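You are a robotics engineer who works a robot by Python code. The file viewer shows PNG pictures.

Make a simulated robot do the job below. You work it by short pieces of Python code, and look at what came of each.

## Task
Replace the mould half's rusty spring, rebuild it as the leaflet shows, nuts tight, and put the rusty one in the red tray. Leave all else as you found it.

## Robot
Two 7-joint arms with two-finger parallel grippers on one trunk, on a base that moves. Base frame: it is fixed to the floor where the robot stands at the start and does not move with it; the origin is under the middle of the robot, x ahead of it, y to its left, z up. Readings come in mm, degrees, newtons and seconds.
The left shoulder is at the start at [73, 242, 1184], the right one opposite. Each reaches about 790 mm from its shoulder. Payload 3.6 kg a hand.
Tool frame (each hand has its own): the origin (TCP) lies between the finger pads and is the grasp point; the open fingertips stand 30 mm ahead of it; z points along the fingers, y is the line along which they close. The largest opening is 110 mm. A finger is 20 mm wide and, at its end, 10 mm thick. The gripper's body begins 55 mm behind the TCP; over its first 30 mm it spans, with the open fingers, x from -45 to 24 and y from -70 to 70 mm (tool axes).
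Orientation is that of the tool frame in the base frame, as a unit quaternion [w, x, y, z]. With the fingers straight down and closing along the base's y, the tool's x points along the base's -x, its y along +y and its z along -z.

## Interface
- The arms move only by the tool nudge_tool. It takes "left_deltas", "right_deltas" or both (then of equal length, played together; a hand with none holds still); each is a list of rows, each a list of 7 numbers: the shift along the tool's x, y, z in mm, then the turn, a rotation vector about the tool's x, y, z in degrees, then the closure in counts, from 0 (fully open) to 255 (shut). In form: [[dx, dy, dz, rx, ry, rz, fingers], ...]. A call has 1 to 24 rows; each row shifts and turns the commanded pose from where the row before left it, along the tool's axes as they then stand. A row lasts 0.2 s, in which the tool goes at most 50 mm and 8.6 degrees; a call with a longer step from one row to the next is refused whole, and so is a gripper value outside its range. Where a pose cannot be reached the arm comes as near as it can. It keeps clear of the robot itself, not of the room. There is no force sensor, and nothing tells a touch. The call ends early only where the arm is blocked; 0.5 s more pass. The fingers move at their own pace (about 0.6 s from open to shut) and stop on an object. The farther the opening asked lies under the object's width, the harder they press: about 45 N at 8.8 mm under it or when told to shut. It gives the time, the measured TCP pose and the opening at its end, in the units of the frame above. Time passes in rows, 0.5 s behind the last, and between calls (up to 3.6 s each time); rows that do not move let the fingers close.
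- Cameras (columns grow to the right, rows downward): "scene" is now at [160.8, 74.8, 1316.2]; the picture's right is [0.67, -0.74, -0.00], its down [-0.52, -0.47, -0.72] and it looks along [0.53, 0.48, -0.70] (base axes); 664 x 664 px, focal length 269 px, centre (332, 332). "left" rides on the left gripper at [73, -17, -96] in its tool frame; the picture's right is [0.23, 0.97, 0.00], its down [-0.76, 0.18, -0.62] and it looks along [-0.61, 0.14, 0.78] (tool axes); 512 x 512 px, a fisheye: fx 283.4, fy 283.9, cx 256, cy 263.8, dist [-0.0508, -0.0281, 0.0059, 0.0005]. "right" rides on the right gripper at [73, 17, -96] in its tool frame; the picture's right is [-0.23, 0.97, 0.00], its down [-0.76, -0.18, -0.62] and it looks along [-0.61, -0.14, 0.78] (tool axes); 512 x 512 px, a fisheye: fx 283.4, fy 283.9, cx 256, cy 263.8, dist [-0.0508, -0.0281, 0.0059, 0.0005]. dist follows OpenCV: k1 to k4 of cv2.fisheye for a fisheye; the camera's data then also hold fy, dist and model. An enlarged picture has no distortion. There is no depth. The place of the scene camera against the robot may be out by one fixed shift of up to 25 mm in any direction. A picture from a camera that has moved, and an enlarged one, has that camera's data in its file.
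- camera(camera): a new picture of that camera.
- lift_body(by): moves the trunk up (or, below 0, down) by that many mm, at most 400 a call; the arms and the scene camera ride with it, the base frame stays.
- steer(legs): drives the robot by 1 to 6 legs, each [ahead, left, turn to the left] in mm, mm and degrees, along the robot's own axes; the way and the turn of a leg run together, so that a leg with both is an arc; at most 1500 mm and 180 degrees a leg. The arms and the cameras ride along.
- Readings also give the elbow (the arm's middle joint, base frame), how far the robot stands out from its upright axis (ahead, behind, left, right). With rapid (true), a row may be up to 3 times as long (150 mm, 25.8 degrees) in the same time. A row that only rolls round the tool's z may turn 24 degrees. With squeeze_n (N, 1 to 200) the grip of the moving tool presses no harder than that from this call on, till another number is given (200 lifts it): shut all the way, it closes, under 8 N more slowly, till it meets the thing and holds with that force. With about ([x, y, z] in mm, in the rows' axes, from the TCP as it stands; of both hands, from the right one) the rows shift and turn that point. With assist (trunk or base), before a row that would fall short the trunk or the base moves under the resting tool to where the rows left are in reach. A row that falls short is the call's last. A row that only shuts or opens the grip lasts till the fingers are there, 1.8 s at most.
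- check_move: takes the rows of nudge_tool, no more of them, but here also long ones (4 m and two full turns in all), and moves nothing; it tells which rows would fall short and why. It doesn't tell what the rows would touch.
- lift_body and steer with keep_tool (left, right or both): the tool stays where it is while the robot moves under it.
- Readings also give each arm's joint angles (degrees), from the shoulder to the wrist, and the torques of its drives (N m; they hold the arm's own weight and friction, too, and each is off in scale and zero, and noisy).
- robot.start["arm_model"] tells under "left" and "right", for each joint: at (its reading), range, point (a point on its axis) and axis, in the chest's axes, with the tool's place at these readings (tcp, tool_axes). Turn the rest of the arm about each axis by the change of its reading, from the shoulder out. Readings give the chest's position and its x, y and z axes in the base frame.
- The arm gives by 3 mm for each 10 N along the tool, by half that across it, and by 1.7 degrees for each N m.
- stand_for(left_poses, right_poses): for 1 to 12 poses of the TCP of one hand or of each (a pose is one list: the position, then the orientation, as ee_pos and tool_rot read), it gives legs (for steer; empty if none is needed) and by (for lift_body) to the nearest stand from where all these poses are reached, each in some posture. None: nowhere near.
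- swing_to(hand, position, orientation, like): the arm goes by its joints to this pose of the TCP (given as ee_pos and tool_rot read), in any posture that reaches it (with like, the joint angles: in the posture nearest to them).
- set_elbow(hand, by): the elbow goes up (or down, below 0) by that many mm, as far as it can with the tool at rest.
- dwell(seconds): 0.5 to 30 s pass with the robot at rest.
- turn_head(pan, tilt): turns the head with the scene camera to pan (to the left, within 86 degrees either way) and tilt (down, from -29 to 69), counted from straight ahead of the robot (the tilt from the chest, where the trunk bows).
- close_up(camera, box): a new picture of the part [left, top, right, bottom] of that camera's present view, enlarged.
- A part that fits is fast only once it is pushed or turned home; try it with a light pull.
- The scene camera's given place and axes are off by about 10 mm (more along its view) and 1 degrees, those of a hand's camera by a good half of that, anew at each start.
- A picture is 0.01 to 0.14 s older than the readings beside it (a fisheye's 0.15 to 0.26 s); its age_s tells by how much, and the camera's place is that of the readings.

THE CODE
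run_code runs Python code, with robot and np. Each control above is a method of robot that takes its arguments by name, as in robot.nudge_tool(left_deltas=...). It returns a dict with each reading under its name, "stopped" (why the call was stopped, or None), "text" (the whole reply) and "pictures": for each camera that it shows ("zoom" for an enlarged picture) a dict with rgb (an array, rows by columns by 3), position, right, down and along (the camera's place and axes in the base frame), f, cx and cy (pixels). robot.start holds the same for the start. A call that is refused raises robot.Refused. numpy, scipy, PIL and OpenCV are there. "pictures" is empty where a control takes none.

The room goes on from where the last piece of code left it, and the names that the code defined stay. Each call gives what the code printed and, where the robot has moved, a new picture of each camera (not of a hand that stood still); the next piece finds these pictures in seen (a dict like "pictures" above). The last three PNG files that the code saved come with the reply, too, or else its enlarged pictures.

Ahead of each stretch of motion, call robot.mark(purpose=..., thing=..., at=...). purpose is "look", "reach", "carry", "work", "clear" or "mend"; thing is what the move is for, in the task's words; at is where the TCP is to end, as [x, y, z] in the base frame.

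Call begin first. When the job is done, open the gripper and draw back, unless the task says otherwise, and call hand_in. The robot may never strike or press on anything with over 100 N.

Request:
begin()

```text
The code runs in /workdir/runs/start0.
t: 0.0
left_ee_pos: [259.5, 404.9, 1134.0]
left_tool_rot: [0.0, 0.0, 1.0, 0.0]
left_opening: 109.9
left_joint angles: [34.5, 145.2, -25.3, 135.0, 157.1, -78.7, 32.1]
left_joint torques: [1.86, 5.58, 3.25, -3.45, 0.08, 0.06, 0.08]
left_elbow: [-11.2, 430.0, 1420.5]
right_ee_pos: [348.5, 29.3, 1143.2]
right_tool_rot: [0.0, 0.0, 1.0, 0.0]
right_opening: 110.1
right_joint angles: [133.8, 8.5, -96.6, 104.7, 153.5, -97.4, 121.1]
right_joint torques: [12.6, 2.06, 4.95, -3.84, -0.04, 0.07, 0.01]
right_elbow: [329.7, -258.1, 1360.5]
trunk travel left (down, up): [-300.0, 463.0]
robot x, y, heading: [2.8, -0.6, 0.1]
stands out: [414.0, 270.0, 501.0, 315.0]
chest position: [53.5, -0.6, 1185.9]
chest axes: [[0.989, 0.0, -0.1478], [0.0, 1.0, -0.0002], [0.1478, 0.0002, 0.989]]
head pan, tilt: [42.3, 44.2]
at 0 s; pictures: scene, right, left
```

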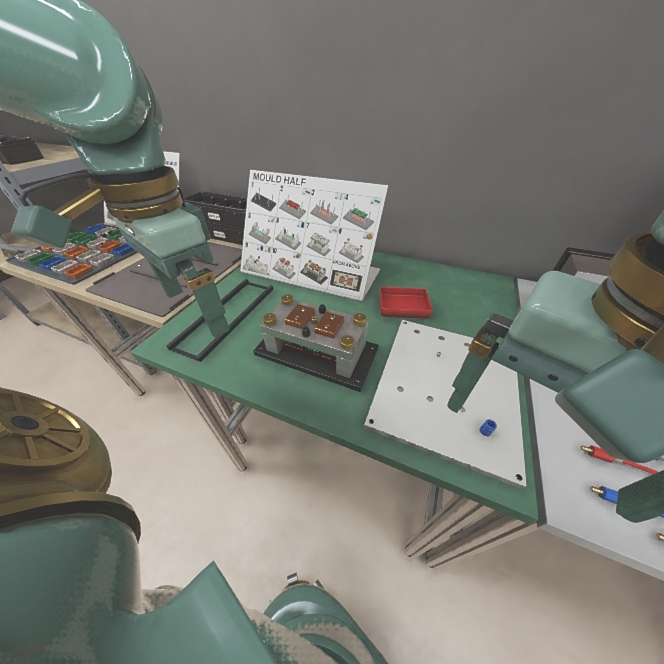

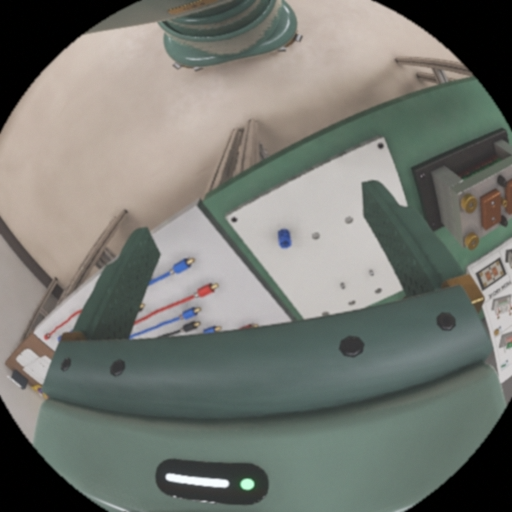

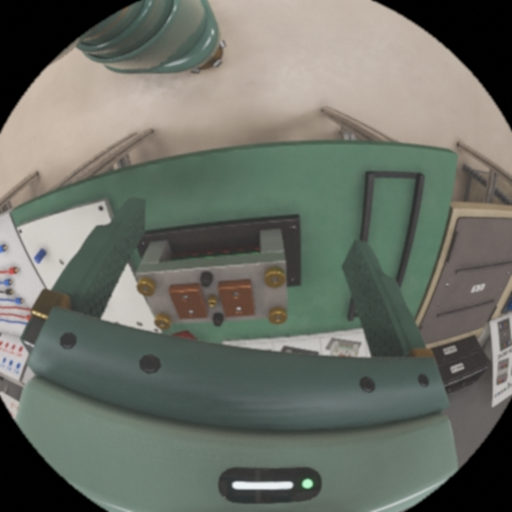

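```python
from PIL import Image
import os
print(robot.start.keys())
print(robot.start['arm_model'])
def save(p,name,scale=1):
    im=Image.fromarray(p['rgb'])
    if scale!=1: im=im.resize((int(im.width*scale),int(im.height*scale)),Image.LANCZOS)
    im.save(name)
r=robot.close_up(camera='scene',box=[235,160,395,320])
print(r['text'])
z=r['pictures']['zoom']; print(z['rgb'].shape, {k:v for k,v in z.items() if k!='rgb'})
r=robot.close_up(camera='scene',box=[245,270,385,410])
r=robot.close_up(camera='scene',box=[350,300,550,500])
```

```text
dict_keys(['stopped', 'text', 't', 'left_ee_pos', 'left_tool_rot', 'left_opening', 'left_joint angles', 'left_joint torques', 'left_elbow', 'right_ee_pos', 'right_tool_rot', 'right_opening', 'right_joint angles', 'right_joint torques', 'right_elbow', 'trunk travel left (down, up)', 'robot x, y, heading', 'stands out', 'chest position', 'chest axes', 'head pan, tilt', 'pictures', 'arm_model'])
{'left': {'at': [34.45, 145.21, -25.3, 134.96, 157.14, -78.75, 32.07], 'range': [[-66.0, 170.0], [-23.0, 147.0], [-147.0, 147.0], [2.0, 144.0], [-164.0, 164.0], [-164.0, 164.0], [-172.0, 172.0]], 'point': [[19.5, 173.5, 0.2], [19.5, 241.5, 0.3], [-24.0, 294.9, 63.6], [-99.8, 429.7, 220.6], [-3.3, 434.5, 217.1], [183.5, 404.2, 166.5], [191.6, 404.2, 112.1]], 'axis': [[0.0, -1.0, -0.0002], [0.8244, -0.0001, 0.566], [0.4648, -0.5705, -0.6771], [-0.0604, 0.7426, -0.6671], [-0.9535, 0.1547, 0.2586], [-0.528, -0.7343, 0.4266], [-0.1477, -0.0004, 0.989]], 'slides': [False, False, False, False, False, False, False], 'tcp': [211.5, 404.2, -21.4], 'tool_axes': [[-0.989, -0.0006, -0.1477], [-0.0007, 1.0, 0.0003], [0.1477, 0.0004, -0.989]]}, 'right': {'at': [133.84, 8.54, -96.6, 104.74, 153.49, -97.38, 121.08], 'range': [[-66.0, 170.0], [-23.0, 147.0], [-147.0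, 147.0], [2.0, 144.0], [-164.0, 164.0], [-164.0, 164.0], [-172.0, 172.0]], 'point': [[19.5, -173.9, 0.2], [19.5, -241.9, 0.2], [86.3, -255.8, 64.3], [247.4, -259.6, 214.5], [268.8, -165.5, 219.7], [268.4, 28.0, 189.2], [276.6, 28.0, 134.8]], 'axis': [[0.0, -1.0, -0.0002], [0.6929, 0.0001, -0.721], [0.713, -0.1486, 0.6852], [-0.676, 0.1135, 0.7281], [-0.0016, 0.9878, -0.1555], [0.8078, 0.4472, -0.3839], [0.149, 0.0004, -0.9888]], 'slides': [False, False, False, False, False, False, False], 'tcp': [296.7, 28.0, 1.3], 'tool_axes': [[-0.9888, -0.0001, -0.149], [-0.0002, 1.0, 0.0004], [0.149, 0.0004, -0.9888]]}}
4.15 times; it has an f, cx and cy of its own
(664, 664, 3) {'position': array([ 160.8,   74.8, 1316.2]), 'right': array([ 6.733e-01, -7.394e-01, -1.000e-04]), 'down': array([-0.5159, -0.4697, -0.7164]), 'along': array([ 0.5297,  0.4824, -0.6976]), 'f': 1114.8, 'cx': 402.6, 'cy': 713.8, 'age_s': 0.028}
at 0 s; pictures: 002_zoom.png, 003_zoom.png, 004_zoom.png
```

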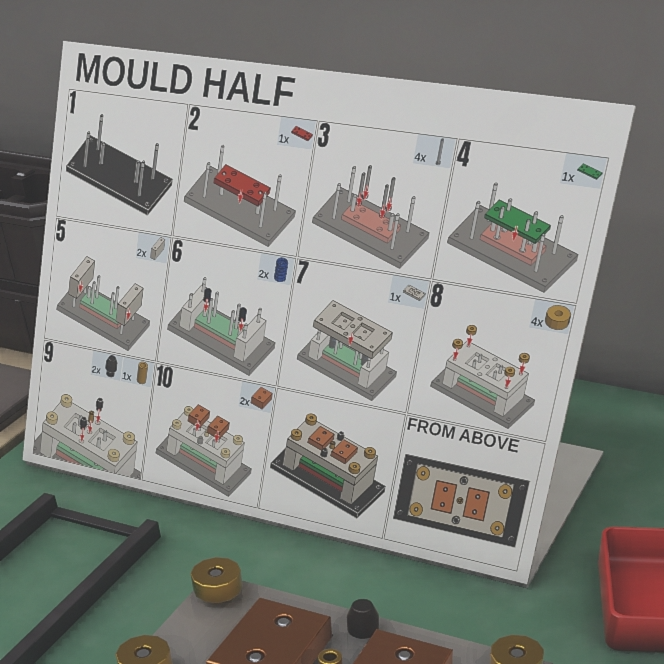

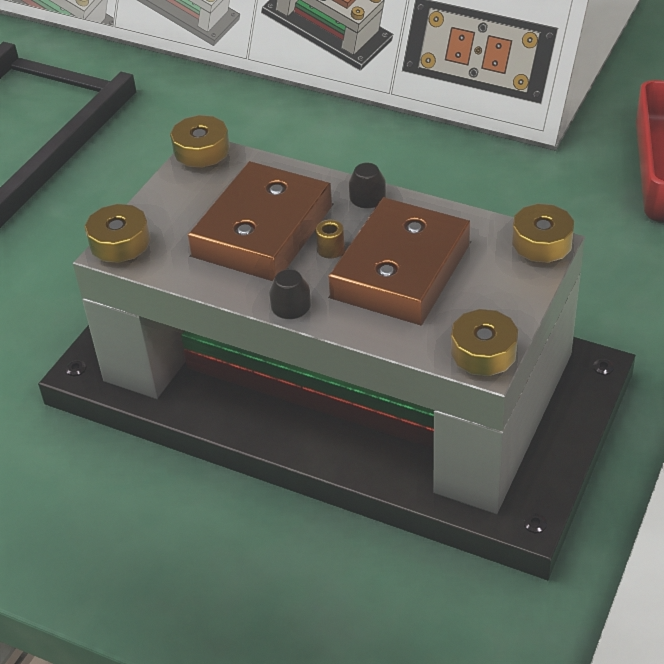

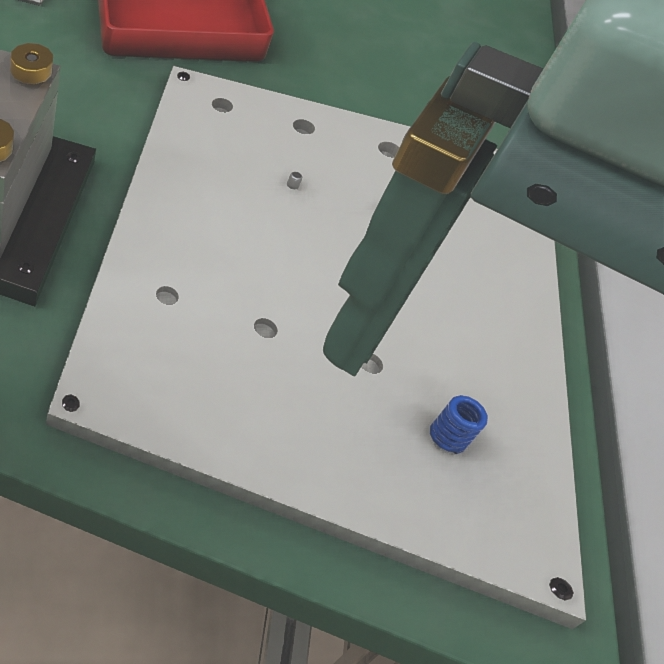

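```python
r=robot.close_up(camera='scene',box=[245,178,315,248]); 
r=robot.close_up(camera='scene',box=[305,185,390,270]); 
r=robot.close_up(camera='scene',box=[238,215,308,285]); 
```

```text
at 0 s; pictures: 005_zoom.png, 006_zoom.png, 007_zoom.png
```

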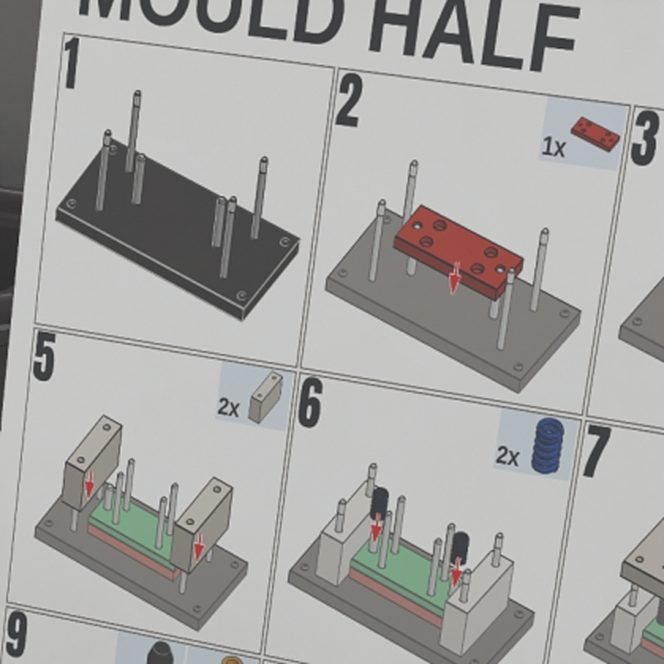

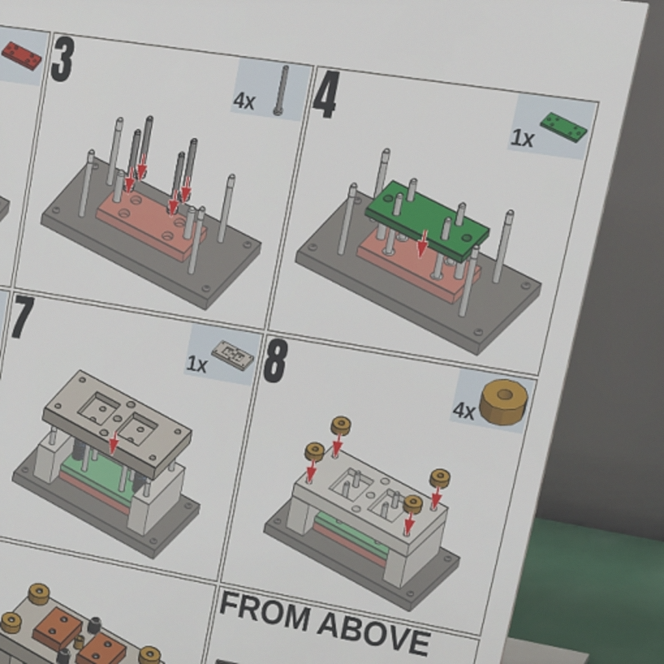

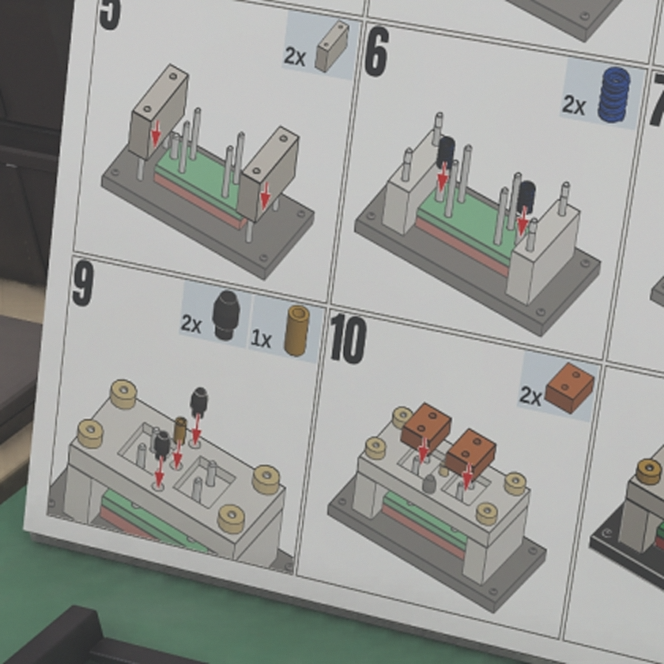

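```python
r=robot.close_up(camera='scene',box=[298,222,378,302]); 
r=robot.close_up(camera='left',box=[120,190,320,390]); 
r=robot.close_up(camera='right',box=[210,120,430,340]); 
```

```text
at 0 s; pictures: 008_zoom.png, 009_zoom.png, 010_zoom.png
```

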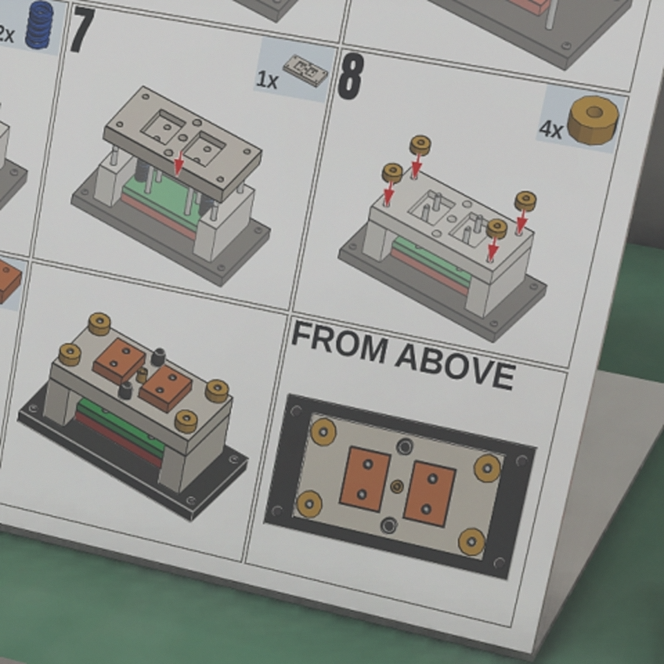

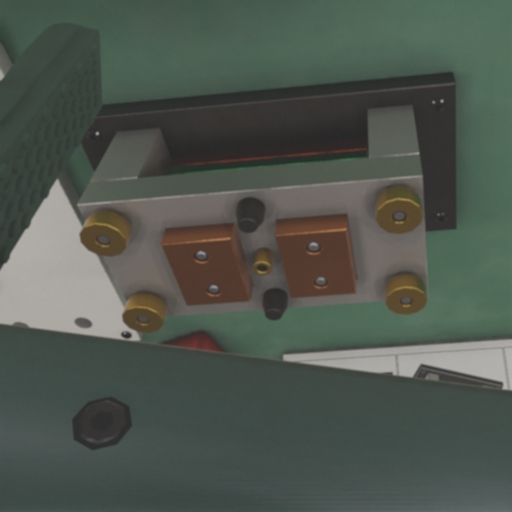

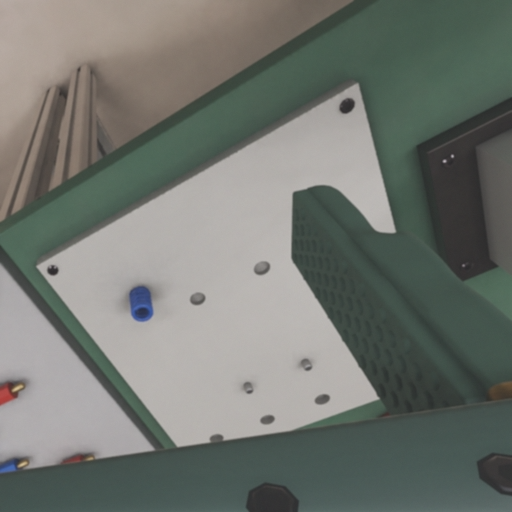

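```python
import cv2, pickle
from scipy.spatial.transform import Rotation as Rot
from scipy.optimize import least_squares
np.set_printoptions(precision=2,suppress=True,linewidth=160)
for k,v in robot.start['pictures'].items(): print(k,{a:b for a,b in v.items() if a!='rgb'})
def ray(p,u,v):
    if p.get('dist') is not None:
        K=np.array([[p['f'],0,p['cx']],[0,p.get('fy',p['f']),p['cy']],[0,0,1]])
        x,y=cv2.fisheye.undistortPoints(np.array([[[u,v]]],float),K,np.array(p['dist'],float))[0,0]
    else:
        x=(u-p['cx'])/p['f']; y=(v-p['cy'])/p.get('fy',p['f'])
    d=x*np.array(p['right'])+y*np.array(p['down'])+np.array(p['along'])
    return np.array(p['position'],float),d/np.linalg.norm(d)
def proj(p,X):
    X=np.atleast_2d(X)-np.array(p['position'])
    c=np.stack([X@p['right'],X@p['down'],X@p['along']],1)
    if p.get('dist') is not None:
        r=np.hypot(c[:,0],c[:,1]); th=np.arctan2(r,c[:,2]); k=p['dist']
        td=th*(1+k[0]*th**2+k[1]*th**4+k[2]*th**6+k[3]*th**8)
        return np.stack([p['f']*td*c[:,0]/r+p['cx'],p.get('fy',p['f'])*td*c[:,1]/r+p['cy']],1)
    return np.stack([p['f']*c[:,0]/c[:,2]+p['cx'],p.get('fy',p['f'])*c[:,1]/c[:,2]+p['cy']],1)
def onz(p,u,v,z):
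    o,d=ray(p,u,v); return o+d*(z-o[2])/d[2]
def tri(*obs):
    A=np.zeros((3,3));b=np.zeros(3);R=[]
    for p,u,v in obs:
        o,d=ray(p,u,v);M=np.eye(3)-np.outer(d,d);A+=M;b+=M@o;R.append((o,M))
    X=np.linalg.solve(A,b)
    return X,[round(float(np.linalg.norm(M@(X-o))),1) for o,M in R]
def cu(cam,box): return robot.close_up(camera=cam,box=[int(b) for b in box])['pictures']['zoom']
zs=cu('scene',[245,270,385,410]); zl=cu('left',[120,190,320,390]); zr=cu('right',[210,120,430,340]); zb=cu('scene',[350,300,550,500])
for n,a,b in [('nut FL',(116,224),(399,216)),('nut BL',(199,132),(406,300)),('nut BR',(543,224),(143,319)),('nut FR',(484,333),(103,240)),('bush',(330,229),(263,267)),
  ('pinL f',(244,229),(314,246)),('pinL b',(277,188),(321,282)),('pinR f',(386,269),(201,256)),('pinR b',(414,226),(213,290)),
  ('plate FL',(75,264),(420,176)),('plate FR',(505,398),(80,204)),('base FL',(39,383),(454,82)),('screw FL',(75,369),(438,103)),('screw FR',(535,525),(97,133))]:
    print(n,*tri((zs,*a),(zl,*b)))
for n,a,b in [('spring',(467,412),(143,313)),('screw',(71,402),(347,105)),('screw2',(561,588),(53,270)),('hole',(265,328),(262,268)),('peg',(295,176),(307,366))]:
    print(n,*tri((zb,*a),(zr,*b)))
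```

```text
scene {'position': array([ 160.8,   74.8, 1316.2]), 'right': array([ 0.67, -0.74, -0.  ]), 'down': array([-0.52, -0.47, -0.72]), 'along': array([ 0.53,  0.48, -0.7 ]), 'f': 268.6, 'cx': 332.0, 'cy': 332.0, 'age_s': 0.028}
right {'position': array([ 274.4,   45.2, 1239.2]), 'right': array([0.23, 0.97, 0.  ]), 'down': array([ 0.76, -0.18,  0.62]), 'along': array([ 0.61, -0.14, -0.78]), 'f': 283.4, 'cx': 256.0, 'cy': 263.8, 'fy': 283.9, 'dist': array([-0.05, -0.03,  0.01,  0.  ]), 'model': 'fisheye', 'age_s': 0.221}
left {'position': array([ 186.7,  386.8, 1229.6]), 'right': array([-0.23,  0.97,  0.  ]), 'down': array([0.76, 0.18, 0.62]), 'along': array([ 0.61,  0.14, -0.78]), 'f': 283.4, 'cx': 256.0, 'cy': 263.8, 'fy': 283.9, 'dist': array([-0.05, -0.03,  0.01,  0.  ]), 'model': 'fisheye', 'age_s': 0.223}
nut FL [396.7  459.1  958.82] [16.1, 16.1]
nut BL [460.75 480.08 963.39] [16.1, 16.1]
nut BR [518.54 319.06 962.73] [15.9, 15.9]
nut FR [452.13 295.15 961.45] [15.9, 15.9]
bush [458.02 389.   957.43] [15.8, 15.8]
pinL f [432.51 416.28 957.88] [15.9, 15.9]
pinL b [460.36 425.61 959.63] [16.2, 16.2]
pinR f [454.48 351.47 959.55] [15.9, 15.9]
pinR b [481.63 360.94 960.95] [16.1, 16.1]
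plate FL [378.66 468.19 941.31] [16.3, 16.3]
plate FR [444.52 276.22 942.9 ] [15.8, 15.8]
base FL [359.91 495.44 854.61] [15.4, 15.4]
screw FL [376.83 488.9  856.68] [15.7, 15.7]
screw FR [452.83 259.9  862.24] [15.0, 15.0]
spring [515.49  27.58 882.05] [9.7, 9.7]
screw [379.22 182.04 888.74] [10.7, 10.7]
screw2 [509.46 -56.29 794.45] [7.0, 7.0]
hole [484.81 126.9  892.83] [10.4, 10.4]
peg [564.12 155.57 927.4 ] [9.1, 9.1]
at 0 s; pictures: 012_zoom.png, 013_zoom.png, 014_zoom.png
```

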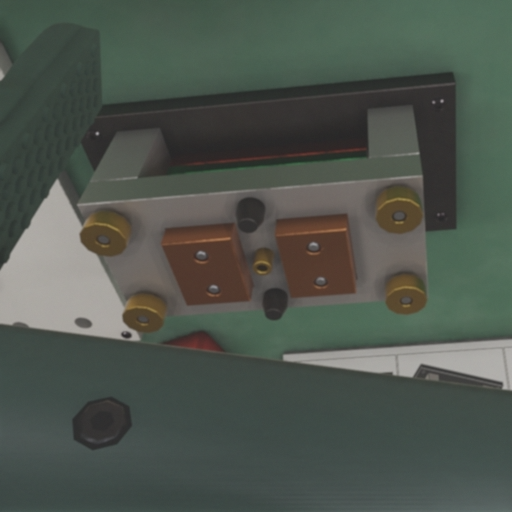

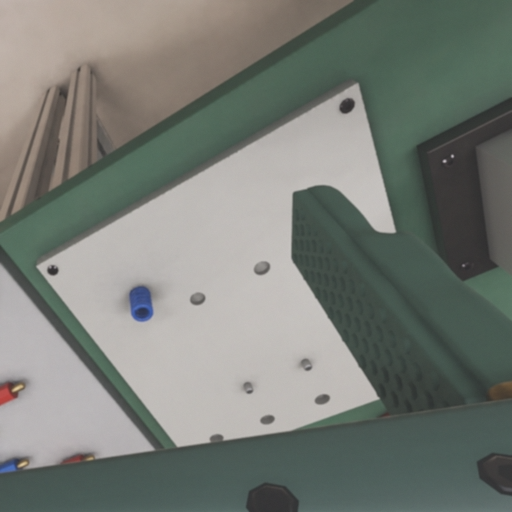

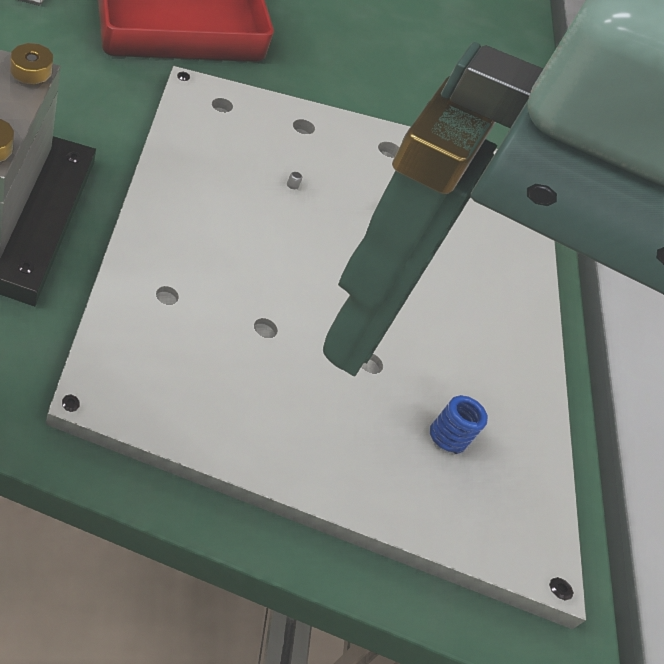

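```python
S0=robot.start
def pose(r,h): 
    q=r[h+'_tool_rot']; return np.array(r[h+'_ee_pos'],float),Rot.from_quat([q[1],q[2],q[3],q[0]]).as_matrix()
def grid(p,name,step=50,scale=1.5):
    im=cv2.resize(p['rgb'],None,fx=scale,fy=scale,interpolation=cv2.INTER_CUBIC).copy()
    Image.fromarray(im).save(name)
def overlay(p,pts,name,scale=1.5,col=(255,0,255)):
    im=cv2.resize(p['rgb'],None,fx=scale,fy=scale,interpolation=cv2.INTER_CUBIC).copy()
    for u,v in proj(p,pts):
        cv2.circle(im,(int(round((u)*scale*16)),int(round((v)*scale*16))),24,col,-1,cv2.LINE_AA,4)
    Image.fromarray(im).save(name)
def tips(r,h):
    P,R=pose(r,h); o=r[h+'_opening']/2
    return np.array([P+R@np.array([x,s*y,z]) for s in(-1,1) for x in(-10,10) for y in (o,o+10) for z in (30,0)])
z1=cu('scene',[420,310,530,420]); overlay(z1,tips(S0,'right'),'a.png')
z2=cu('scene',[150,245,260,355]); overlay(z2,tips(S0,'left'),'b.png')
overlay(S0['pictures']['left'],tips(S0,'left'),'c.png',2)
```

```text
at 0 s; pictures: a.png, b.png, c.png
```

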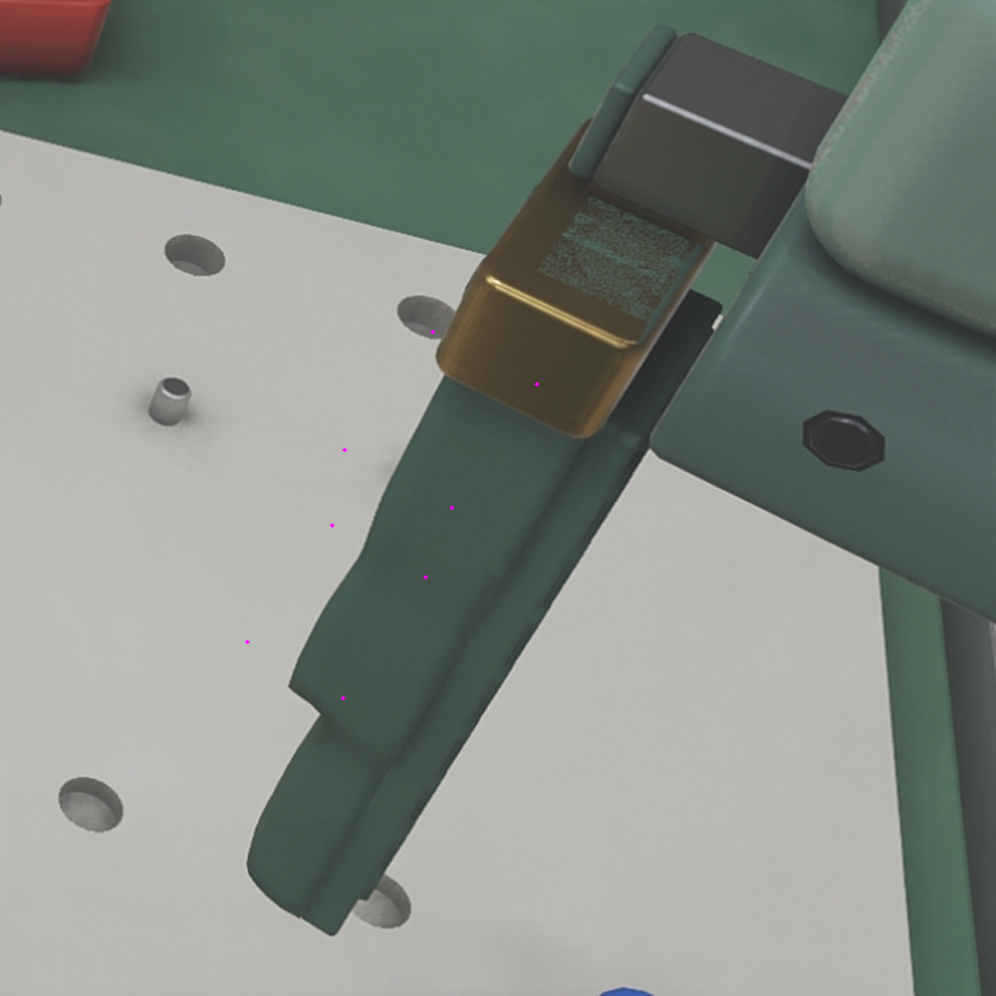

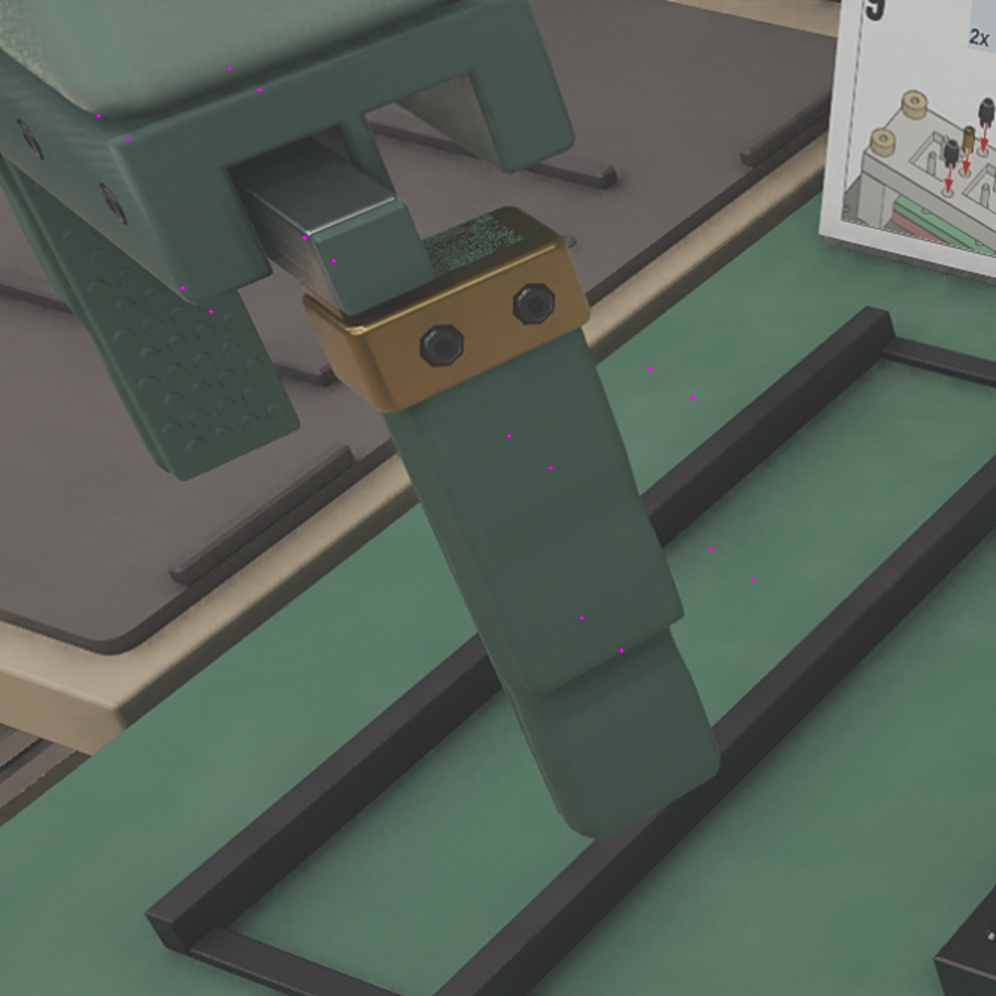

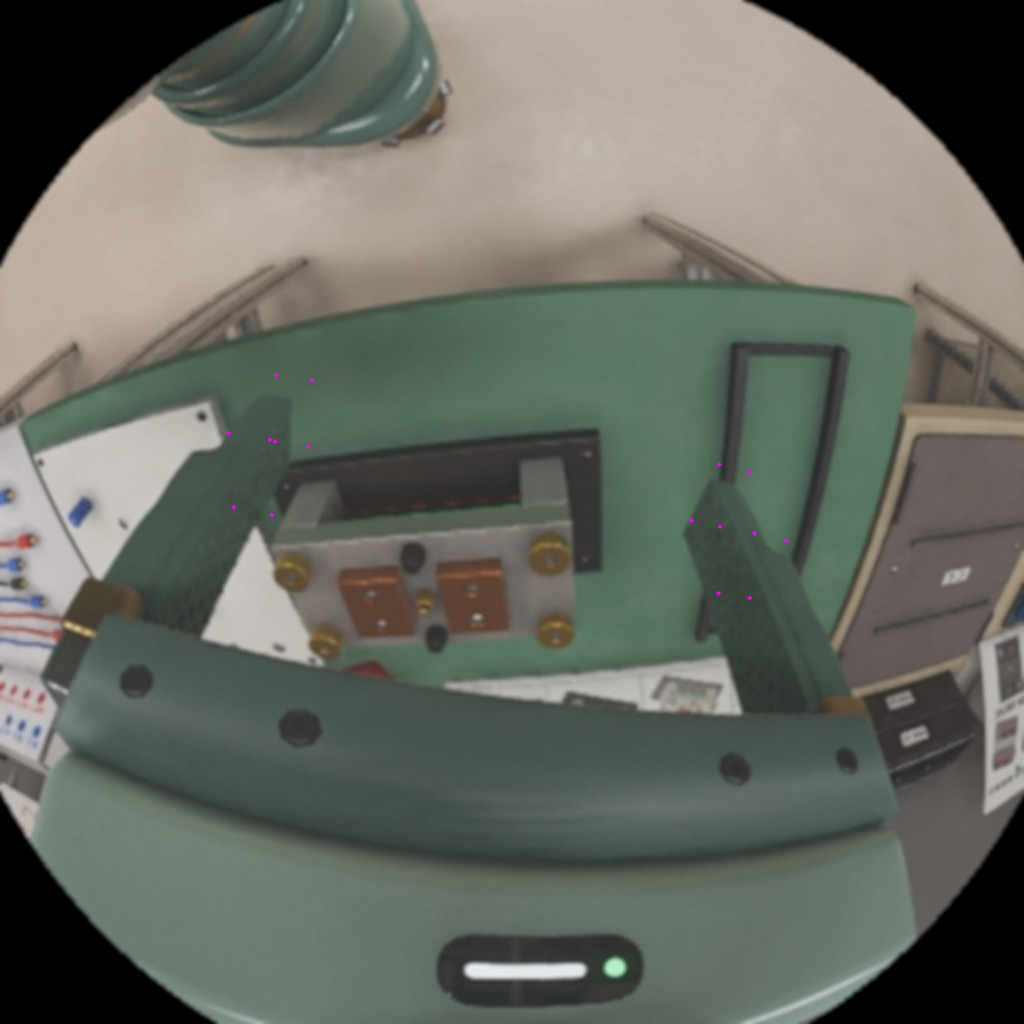

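```python
zl1=cu('left',[95,175,180,260]); zl2=cu('left',[320,215,405,300]); zr1=cu('right',[100,205,185,290]); zr2=cu('right',[340,160,425,245])
def mosaic(ps,name,ncol=2):
    ims=[p['rgb'] if isinstance(p,dict) else p for p in ps]
    while len(ims)%ncol: ims.append(np.zeros_like(ims[0]))
    Image.fromarray(np.vstack([np.hstack(ims[i:i+ncol]) for i in range(0,len(ims),ncol)])).save(name)
def gam(p,g=0.6): return (255*(p['rgb']/255.)**g).astype(np.uint8)
mosaic([gam(z) for z in (zl1,zl2,zr1,zr2)],'a.png')
print({k:v for k,v in zl1.items() if k!='rgb'})
for z,h in ((zl1,'left'),(zl2,'left'),(zr1,'right'),(zr2,'right')):
    P,R=pose(S0,h)
    print(proj(z,[P+R@np.array([x,y,30]) for y in(-55,55) for x in(-10,10)]).ravel())
```

```text
{'position': array([ 186.7,  386.8, 1229.6]), 'right': array([-0.23,  0.97,  0.  ]), 'down': array([0.76, 0.18, 0.62]), 'along': array([ 0.61,  0.14, -0.78]), 'f': 1237.7, 'cx': 853.3, 'cy': 499.3, 'age_s': 0.223}
[ 379.19  311.57  378.27  150.33 1260.48  482.19 1332.53  352.24]
[-846.85   82.   -847.87  -97.86  136.19  272.31  216.56  127.37]
[ 438.67  330.79  363.2   192.16 1383.35  147.11 1385.89  -24.87]
[-712.05  547.4  -777.19  427.74  103.32  388.86  105.51  240.42]
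at 0 s; pictures: a.png
```

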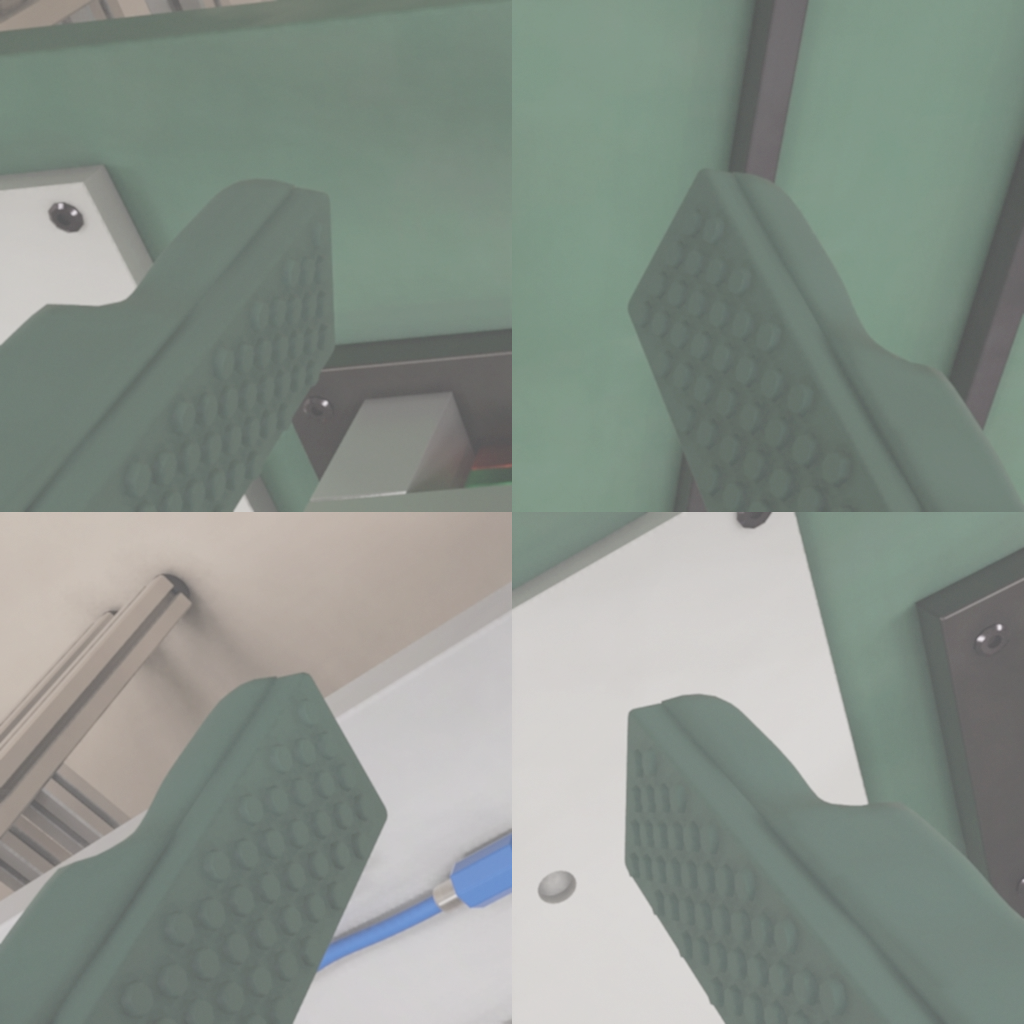

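```python
OBS=[]   # (cam, pic, name, u, v, sigma)
KN=[]    # (cam, pic, hand-pose, tool point, u, v, sigma)
def slim(p): return {k:v for k,v in p.items() if k!='rgb'}
CAL={c:np.zeros(6) for c in('scene','left','right')}
def fix(p,cam,cal=None):
    c=(cal or CAL)[cam]
    R=np.stack([p['right'],p['down'],p['along']],1)
    U,_,Vt=np.linalg.svd(R);R=U@Vt
    q=dict(p); q['position']=np.array(p['position'])+R@c[:3]
    R2=R@Rot.from_rotvec(np.radians(c[3:])).as_matrix()
    q['right'],q['down'],q['along']=R2.T
    return q
def addobs(cam,p,d,s=1.5):
    for n,(u,v) in d.items(): OBS.append((cam,slim(p),n,u,v,s))
def addtip(cam,p,r,h,x,sy,u,v,s=3):
    P,R=pose(r,h); KN.append((cam,slim(p),P,R,(x,sy,r[h+'_opening']/2),u,v,s))
addtip('left',zl1,S0,'left',1,-1,329,192);addtip('left',zl1,S0,'left',-1,-1,336,350)
addtip('left',zl2,S0,'left',1,1,192,166);addtip('left',zl2,S0,'left',-1,1,114,307)
addtip('right',zr1,S0,'right',1,-1,307,158);addtip('right',zr1,S0,'right',-1,-1,390,302)
addtip('right',zr2,S0,'right',1,1,117,198);addtip('right',zr2,S0,'right',-1,1,113,353)
addtip('scene',z2,S0,'left',1,1,180/1.5,482/1.5);addtip('scene',z2,S0,'left',-1,1,301/1.5,428/1.5)
addtip('scene',z1,S0,'right',1,1,334/1.5,938/1.5);addtip('scene',z1,S0,'right',-1,1,368/1.5,899/1.5,5)
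for n,a,b in [('nFL',(116,224),(399,216)),('nBL',(199,132),(406,300)),('nBR',(543,224),(143,319)),('nFR',(484,333),(103,240)),('bush',(330,229),(263,267)),
  ('pLf',(244,229),(314,246)),('pLb',(277,188),(321,282)),('pRf',(386,269),(201,256)),('pRb',(414,226),(213,290)),
  ('plFL',(75,264),(420,176)),('plFR',(505,398),(80,204)),('baFL',(39,383),(454,82)),('sFL',(75,369),(438,103)),('sFR',(535,525),(97,133))]:
    addobs('scene',zs,{n:a});addobs('left',zl,{n:b})
for n,a,b in [('spring',(467,412),(143,313)),('wFL',(71,402),(347,105)),('wFR',(561,588),(53,270)),('hF2',(265,328),(262,268)),('peg1',(295,176),(307,366)),('hB2',(304,127),(322,399))]:
    addobs('scene',zb,{n:a});addobs('right',zr,{n:b})
addobs('left',zl1,{'wFL':(66,217),'sFR':(317,408)})
addobs('left',zl,{'wBL':(126,335),'hB1':(83,323)});addobs('scene',zb,{'wBL':(184,76),'hB1':(222,105)})
addobs('right',zr,{'sFR':(448,160),'sBR':(466,266)});addobs('scene',zs,{'sBR':(602,368)})
LEVEL=[['nFL','nBL','nBR','nFR'],['pLf','pLb','pRf','pRb'],['plFL','plFR'],['sFL','sFR','sBR'],['wFL','wFR','wBL'],['hF2','hB2','hB1']]
PT={};TIP=np.array([10.,0,30]);EXTRA=[]
def BA(verbose=True,prior=None):
    global TIP
    from collections import Counter
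    cnt=Counter(o[2] for o in OBS); names=[n for n in cnt if cnt[n]>1]
    ob=[o for o in OBS if o[2] in names]
    for n in names:
        if n not in PT: PT[n]=tri(*[(fix(o[1],o[0]),o[3],o[4]) for o in ob if o[2]==n])[0]
    cams=list(CAL)
    x0=np.concatenate([CAL[c] for c in cams]+[TIP]+[PT[n] for n in names])
    def un(x): return {c:x[6*i:6*i+6] for i,c in enumerate(cams)},x[18:21],{n:x[21+3*i:24+3*i] for i,n in enumerate(names)}
    def f(x):
        cal,tp,pt=un(x); r=[]; cache={}
        def fx(p,c):
            k=(tuple(p['position']),tuple(p['along']),p['f'],p['cx'],p['cy'])
            if k not in cache: cache[k]=fix(p,c,cal)
            return cache[k]
        for c,p,n,u,v,s in ob: r+=list((proj(fx(p,c),pt[n])[0]-(u,v))/s)
        for c,p,P,R,(x_,sy,o),u,v,s in KN: r+=list((proj(fx(p,c),P+R@np.array([x_*tp[0],sy*(o+tp[1]),tp[2]]))[0]-(u,v))/s)
        r+=list(cal['scene']/[20,20,20,1,1,1])+list(cal['left']/[4,4,4,.6,.6,.6])+list(cal['right']/[4,4,4,.6,.6,.6])+list((tp-[10,0,30])/[1,.5,1])
        for g in LEVEL:
            z=np.array([pt[n][2] for n in g if n in pt])
            if len(z)>1: r+=list((z-z.mean())/0.3)
        for e in EXTRA: r+=list(e(pt))
        return np.array(r)
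    s=least_squares(f,x0,loss='soft_l1',f_scale=2)
    cal,tp,pt=un(s.x); CAL.update(cal);PT.update(pt);TIP=tp
    cov=np.linalg.inv(s.jac.T@s.jac); sd=np.sqrt(np.diag(cov)); sc,st,sp=un(sd)
    if verbose:
        for c in cams: print(c,CAL[c],sc[c])
        print('tip',tp,'rms',np.sqrt(np.mean(s.fun**2)))
        for n in names: print(n,PT[n],sp[n])
        for i,o in enumerate(ob+KN):
            if np.abs(s.fun[2*i:2*i+2]).max()>2: print('big',o[0],o[2] if isinstance(o[2],str) else o[4],s.fun[2*i:2*i+2])
BA()
```

```text
scene [  2.57 -23.51   2.33   0.36   0.07   0.44] [1.94 1.78 1.22 0.29 0.27 0.15]
left [ 3.15 -3.89  1.71  0.12  0.17  0.39] [1.11 1.01 1.24 0.31 0.38 0.13]
right [ 2.97  1.49  7.24 -0.66 -0.13 -0.17] [0.75 1.1  1.26 0.37 0.25 0.15]
tip [ 9.69  0.5  29.6 ] rms 1.076716781330626
nFL [402.26 465.31 968.34] [1.86 1.96 2.33]
nBL [470.58 488.75 968.35] [2.49 2.35 2.34]
nBR [525.96 325.89 968.34] [2.79 1.48 2.35]
nFR [457.75 302.62 968.35] [2.14 1.22 2.33]
bush [464.87 396.17 964.38] [2.4  1.74 2.57]
pLf [438.46 422.93 966.31] [2.05 1.73 2.27]
pLb [467.86 432.79 966.32] [2.31 1.87 2.28]
pRf [460.87 358.74 966.35] [2.15 1.44 2.27]
pRb [489.42 368.35 966.37] [2.42 1.57 2.28]
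plFL [383.78 474.44 951.53] [1.92 2.15 2.5 ]
plFR [448.76 283.91 951.41] [2.26 1.22 2.5 ]
baFL [361.05 496.87 875.56] [2.47 3.06 4.04]
sFL [378.6  491.77 875.01] [2.42 2.82 3.53]
sFR [455.23 267.58 875.  ] [2.92 1.38 3.51]
spring [516.72  34.03 903.78] [12.21  1.98 15.72]
wFL [401.22 194.46 873.38] [2.57 1.13 3.65]
wFR [479.17 -33.74 873.39] [3.26 2.22 3.68]
hF2 [515.66 136.97 873.65] [4.2  1.3  4.99]
peg1 [636.42 177.65 875.08] [12.09  3.31 11.76]
hB2 [686.8  194.71 873.66] [6.78 1.86 4.99]
wBL [677.84 287.86 873.4 ] [5.86 2.13 3.69]
hB1 [668.22 250.24 873.66] [6.3  1.92 4.98]
sBR [550.39 300.46 874.99] [4.02 1.86 3.54]
big left sFR [-2.21  1.32]
big scene (-1, 1, 55.05) [  5.58 -11.33]
at 0 s; pictures: none, as the robot has not moved
```

```python
KN.pop(-1)
BA(False)
C=np.mean([PT[n] for n in('nFL','nBL','nBR','nFR')],0)
d=(PT['nFL']+PT['nBL']-PT['nFR']-PT['nBR']); YAW=np.arctan2(d[1],d[0])-np.pi/2
print(C,np.degrees(YAW))
def RZ(a): return Rot.from_euler('z',a,degrees=True).as_matrix()
def toM(X): 
    X=np.array(X,float); Y=(X-[C[0],C[1],0])@RZ(np.degrees(YAW)); return Y
def frM(Y): return np.array(Y,float)@RZ(np.degrees(YAW)).T+[C[0],C[1],0]
for n in PT: print(n,toM(PT[n]))
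sc=fix(S0['pictures']['scene'],'scene')
for n,u,v,z in [('tabFL',132,353,863),('tabFR',538,517,863),('tabBR',514,279,863),('rail1',167,347,873),('rail2',199,358,873),('rail3',272,288,873),('rail4',246,280,873),('trayFL',381,307,888),('trayFR',432,310,888),('trayBL',381,288,888),('trayBR',428,289,888),('leafL',241,272,863),('leafR',361,300,863),('springbase',486,432,873)]:
    print(n,toM(onz(sc,u,v,z)))
print('robot',toM([0,0,0]))
AM=S0['arm_model']
def fk(h,q,chest=None):
    m=AM[h]; R=np.eye(3);t=np.zeros(3); pts=[]
    for i in range(7):
        a=np.array(m['axis'][i]);a/=np.linalg.norm(a);p=np.array(m['point'][i])
        pts.append(R@p+t)
        Ri=Rot.from_rotvec(a*np.radians(q[i]-m['at'][i])).as_matrix()
        t=t+R@(p-Ri@p); R=R@Ri
    P=R@np.array(m['tcp'])+t; T=R@np.array(m['tool_axes']).T
    if chest is not None:
        cp,cR=chest; return cR@P+cp,cR@T,[cR@p+cp for p in pts]
    return P,T,pts
def chest(r): return np.array(r['chest position']),np.array(r['chest axes']).T
for h in('left','right'):
    P,T,pts=fk(h,S0[h+'_joint angles'],chest(S0));print(P,np.array(pts))
```

```text
[463.33 395.46 968.73] 18.690767090908306
nFL [-36.04  85.72 968.73]
nBL [ 36.04  85.99 968.73]
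nBR [ 35.94 -85.77 968.72]
nFR [-35.94 -85.94 968.74]
bush [  0.87   0.24 964.77]
pLf [-15.47  34.02 966.69]
pLb [ 15.47  33.93 966.7 ]
pRf [-14.94 -33.87 966.73]
pRb [ 15.11 -33.93 966.75]
plFL [-50.6  100.29 951.98]
plFR [ -50.47 -100.71  951.86]
baFL [-65.13 128.75 876.52]
sFL [-50.17 118.32 875.93]
sFR [ -49.8  -118.03  875.92]
spring [ -63.44 -359.73  899.89]
wFL [-124.19 -169.85  874.23]
wFR [-123.76 -409.94  874.24]
hF2 [ -34.56 -260.7   874.36]
peg1 [  92.49 -260.88  875.66]
hB2 [ 145.33 -260.85  874.36]
wBL [ 166.75 -170.07  874.25]
hB1 [ 145.73 -202.55  874.36]
sBR [  50.5  -117.42  875.92]
tabFL [-172.45  396.51  863.  ]
tabFR [-166.62 -437.05  863.  ]
tabBR [ 516.92 -438.25  863.  ]
rail1 [-131.38  324.55  873.  ]
rail2 [-128.4   230.85  873.  ]
rail3 [169.3  228.12 873.  ]
rail4 [175.11 325.98 873.  ]
trayFL [187.88 -98.48 888.  ]
trayFR [ 226.85 -223.49  888.  ]
trayBL [272.23 -74.67 888.  ]
trayBR [ 318.86 -199.07  888.  ]
leafL [220.22 381.78 863.  ]
leafR [228.48 -31.08 863.  ]
springbase [ -63.73 -362.11  873.  ]
robot [-565.63 -226.12    0.  ]
[ 259.55  403.46 1133.39] [[  72.82  172.9  1183.18]
 [  72.83  240.9  1183.27]
 [  39.11  294.33 1252.25]
 [ -12.79  429.19 1418.63]
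 [  82.14  433.93 1400.94]
 [ 259.42  403.51 1323.37]
 [ 259.45  403.49 1268.37]]
[ 347.13   27.57 1143.14] [[  72.82 -174.5  1183.25]
 [  72.82 -242.5  1183.26]
 [ 148.4  -256.32 1236.74]
 [ 330.02 -259.94 1361.35]
 [ 351.95 -165.84 1363.3 ]
 [ 347.03   27.66 1333.16]
 [ 347.06   27.63 1278.14]]
at 0 s; pictures: none, as the robot has not moved
```

```python
za=cu('left',[40,0,300,200]); zc=cu('right',[120,0,380,220]); 
sl=fix(S0['pictures']['left'],'left'); sr=fix(S0['pictures']['right'],'right')
for n,p,u,v,z in [('wheelL',sl,222,48,30),('wheelL2',sl,198,70,30),('wheelR',sr,180,66,30),('wheelR2',sr,298,38,30),('leg',sc,245,469,0),('leg2',sc,408,556,0),('leg3',sc,429,566,0)]:
    X=onz(p,u,v,z);print(n,X,toM(X))
def quat(R): 
    q=Rot.from_matrix(R).as_quat(); return [float(q[3]),float(q[0]),float(q[1]),float(q[2])]
RD=np.array([[-1,0,0],[0,1,0],[0,0,-1.]])
def down(yawM): return RZ(np.degrees(YAW)+yawM)@RD
L=[list(frM(x))+quat(down(0)) for x in ([36,86,985],[-36,86,985],[0,0,970],[0,0,1050],[0,220,1050])]
Rr=[list(frM(x))+quat(down(0)) for x in ([36,-86,985],[-36,-86,985],[-63,-361,915],[0,55,950],[240,-150,920])]
print(robot.stand_for(left_poses=L,right_poses=Rr))
```

```text
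wheelL [ 61.89 231.09  30.  ] [-432.94  -27.05   30.  ]
wheelL2 [178.94 155.85  30.  ] [-346.18 -135.83   30.  ]
wheelR [ 136.52 -245.3    30.  ] [-514.91 -502.24   30.  ]
wheelR2 [128.19 253.77  30.  ] [-362.87  -26.81   30.  ]
leg [242.09 704.2    0.  ] [-110.63  363.36    0.  ]
leg2 [474.02 -25.46   0.  ] [-124.76 -402.14    0.  ]
leg3 [500.99 -98.81   0.  ] [-122.72 -480.27    0.  ]
{'stopped': None, 'text': 'legs: [[150.0, 300.0, 0.0], [0.0, 0.0, 30.0]]\nby: 200.0', 'legs': [[150.0, 300.0, 0.0], [0.0, 0.0, 30.0]], 'by': 200.0, 'pictures': {}}
at 0 s; pictures: scene, 021_zoom.png, 022_zoom.png
```

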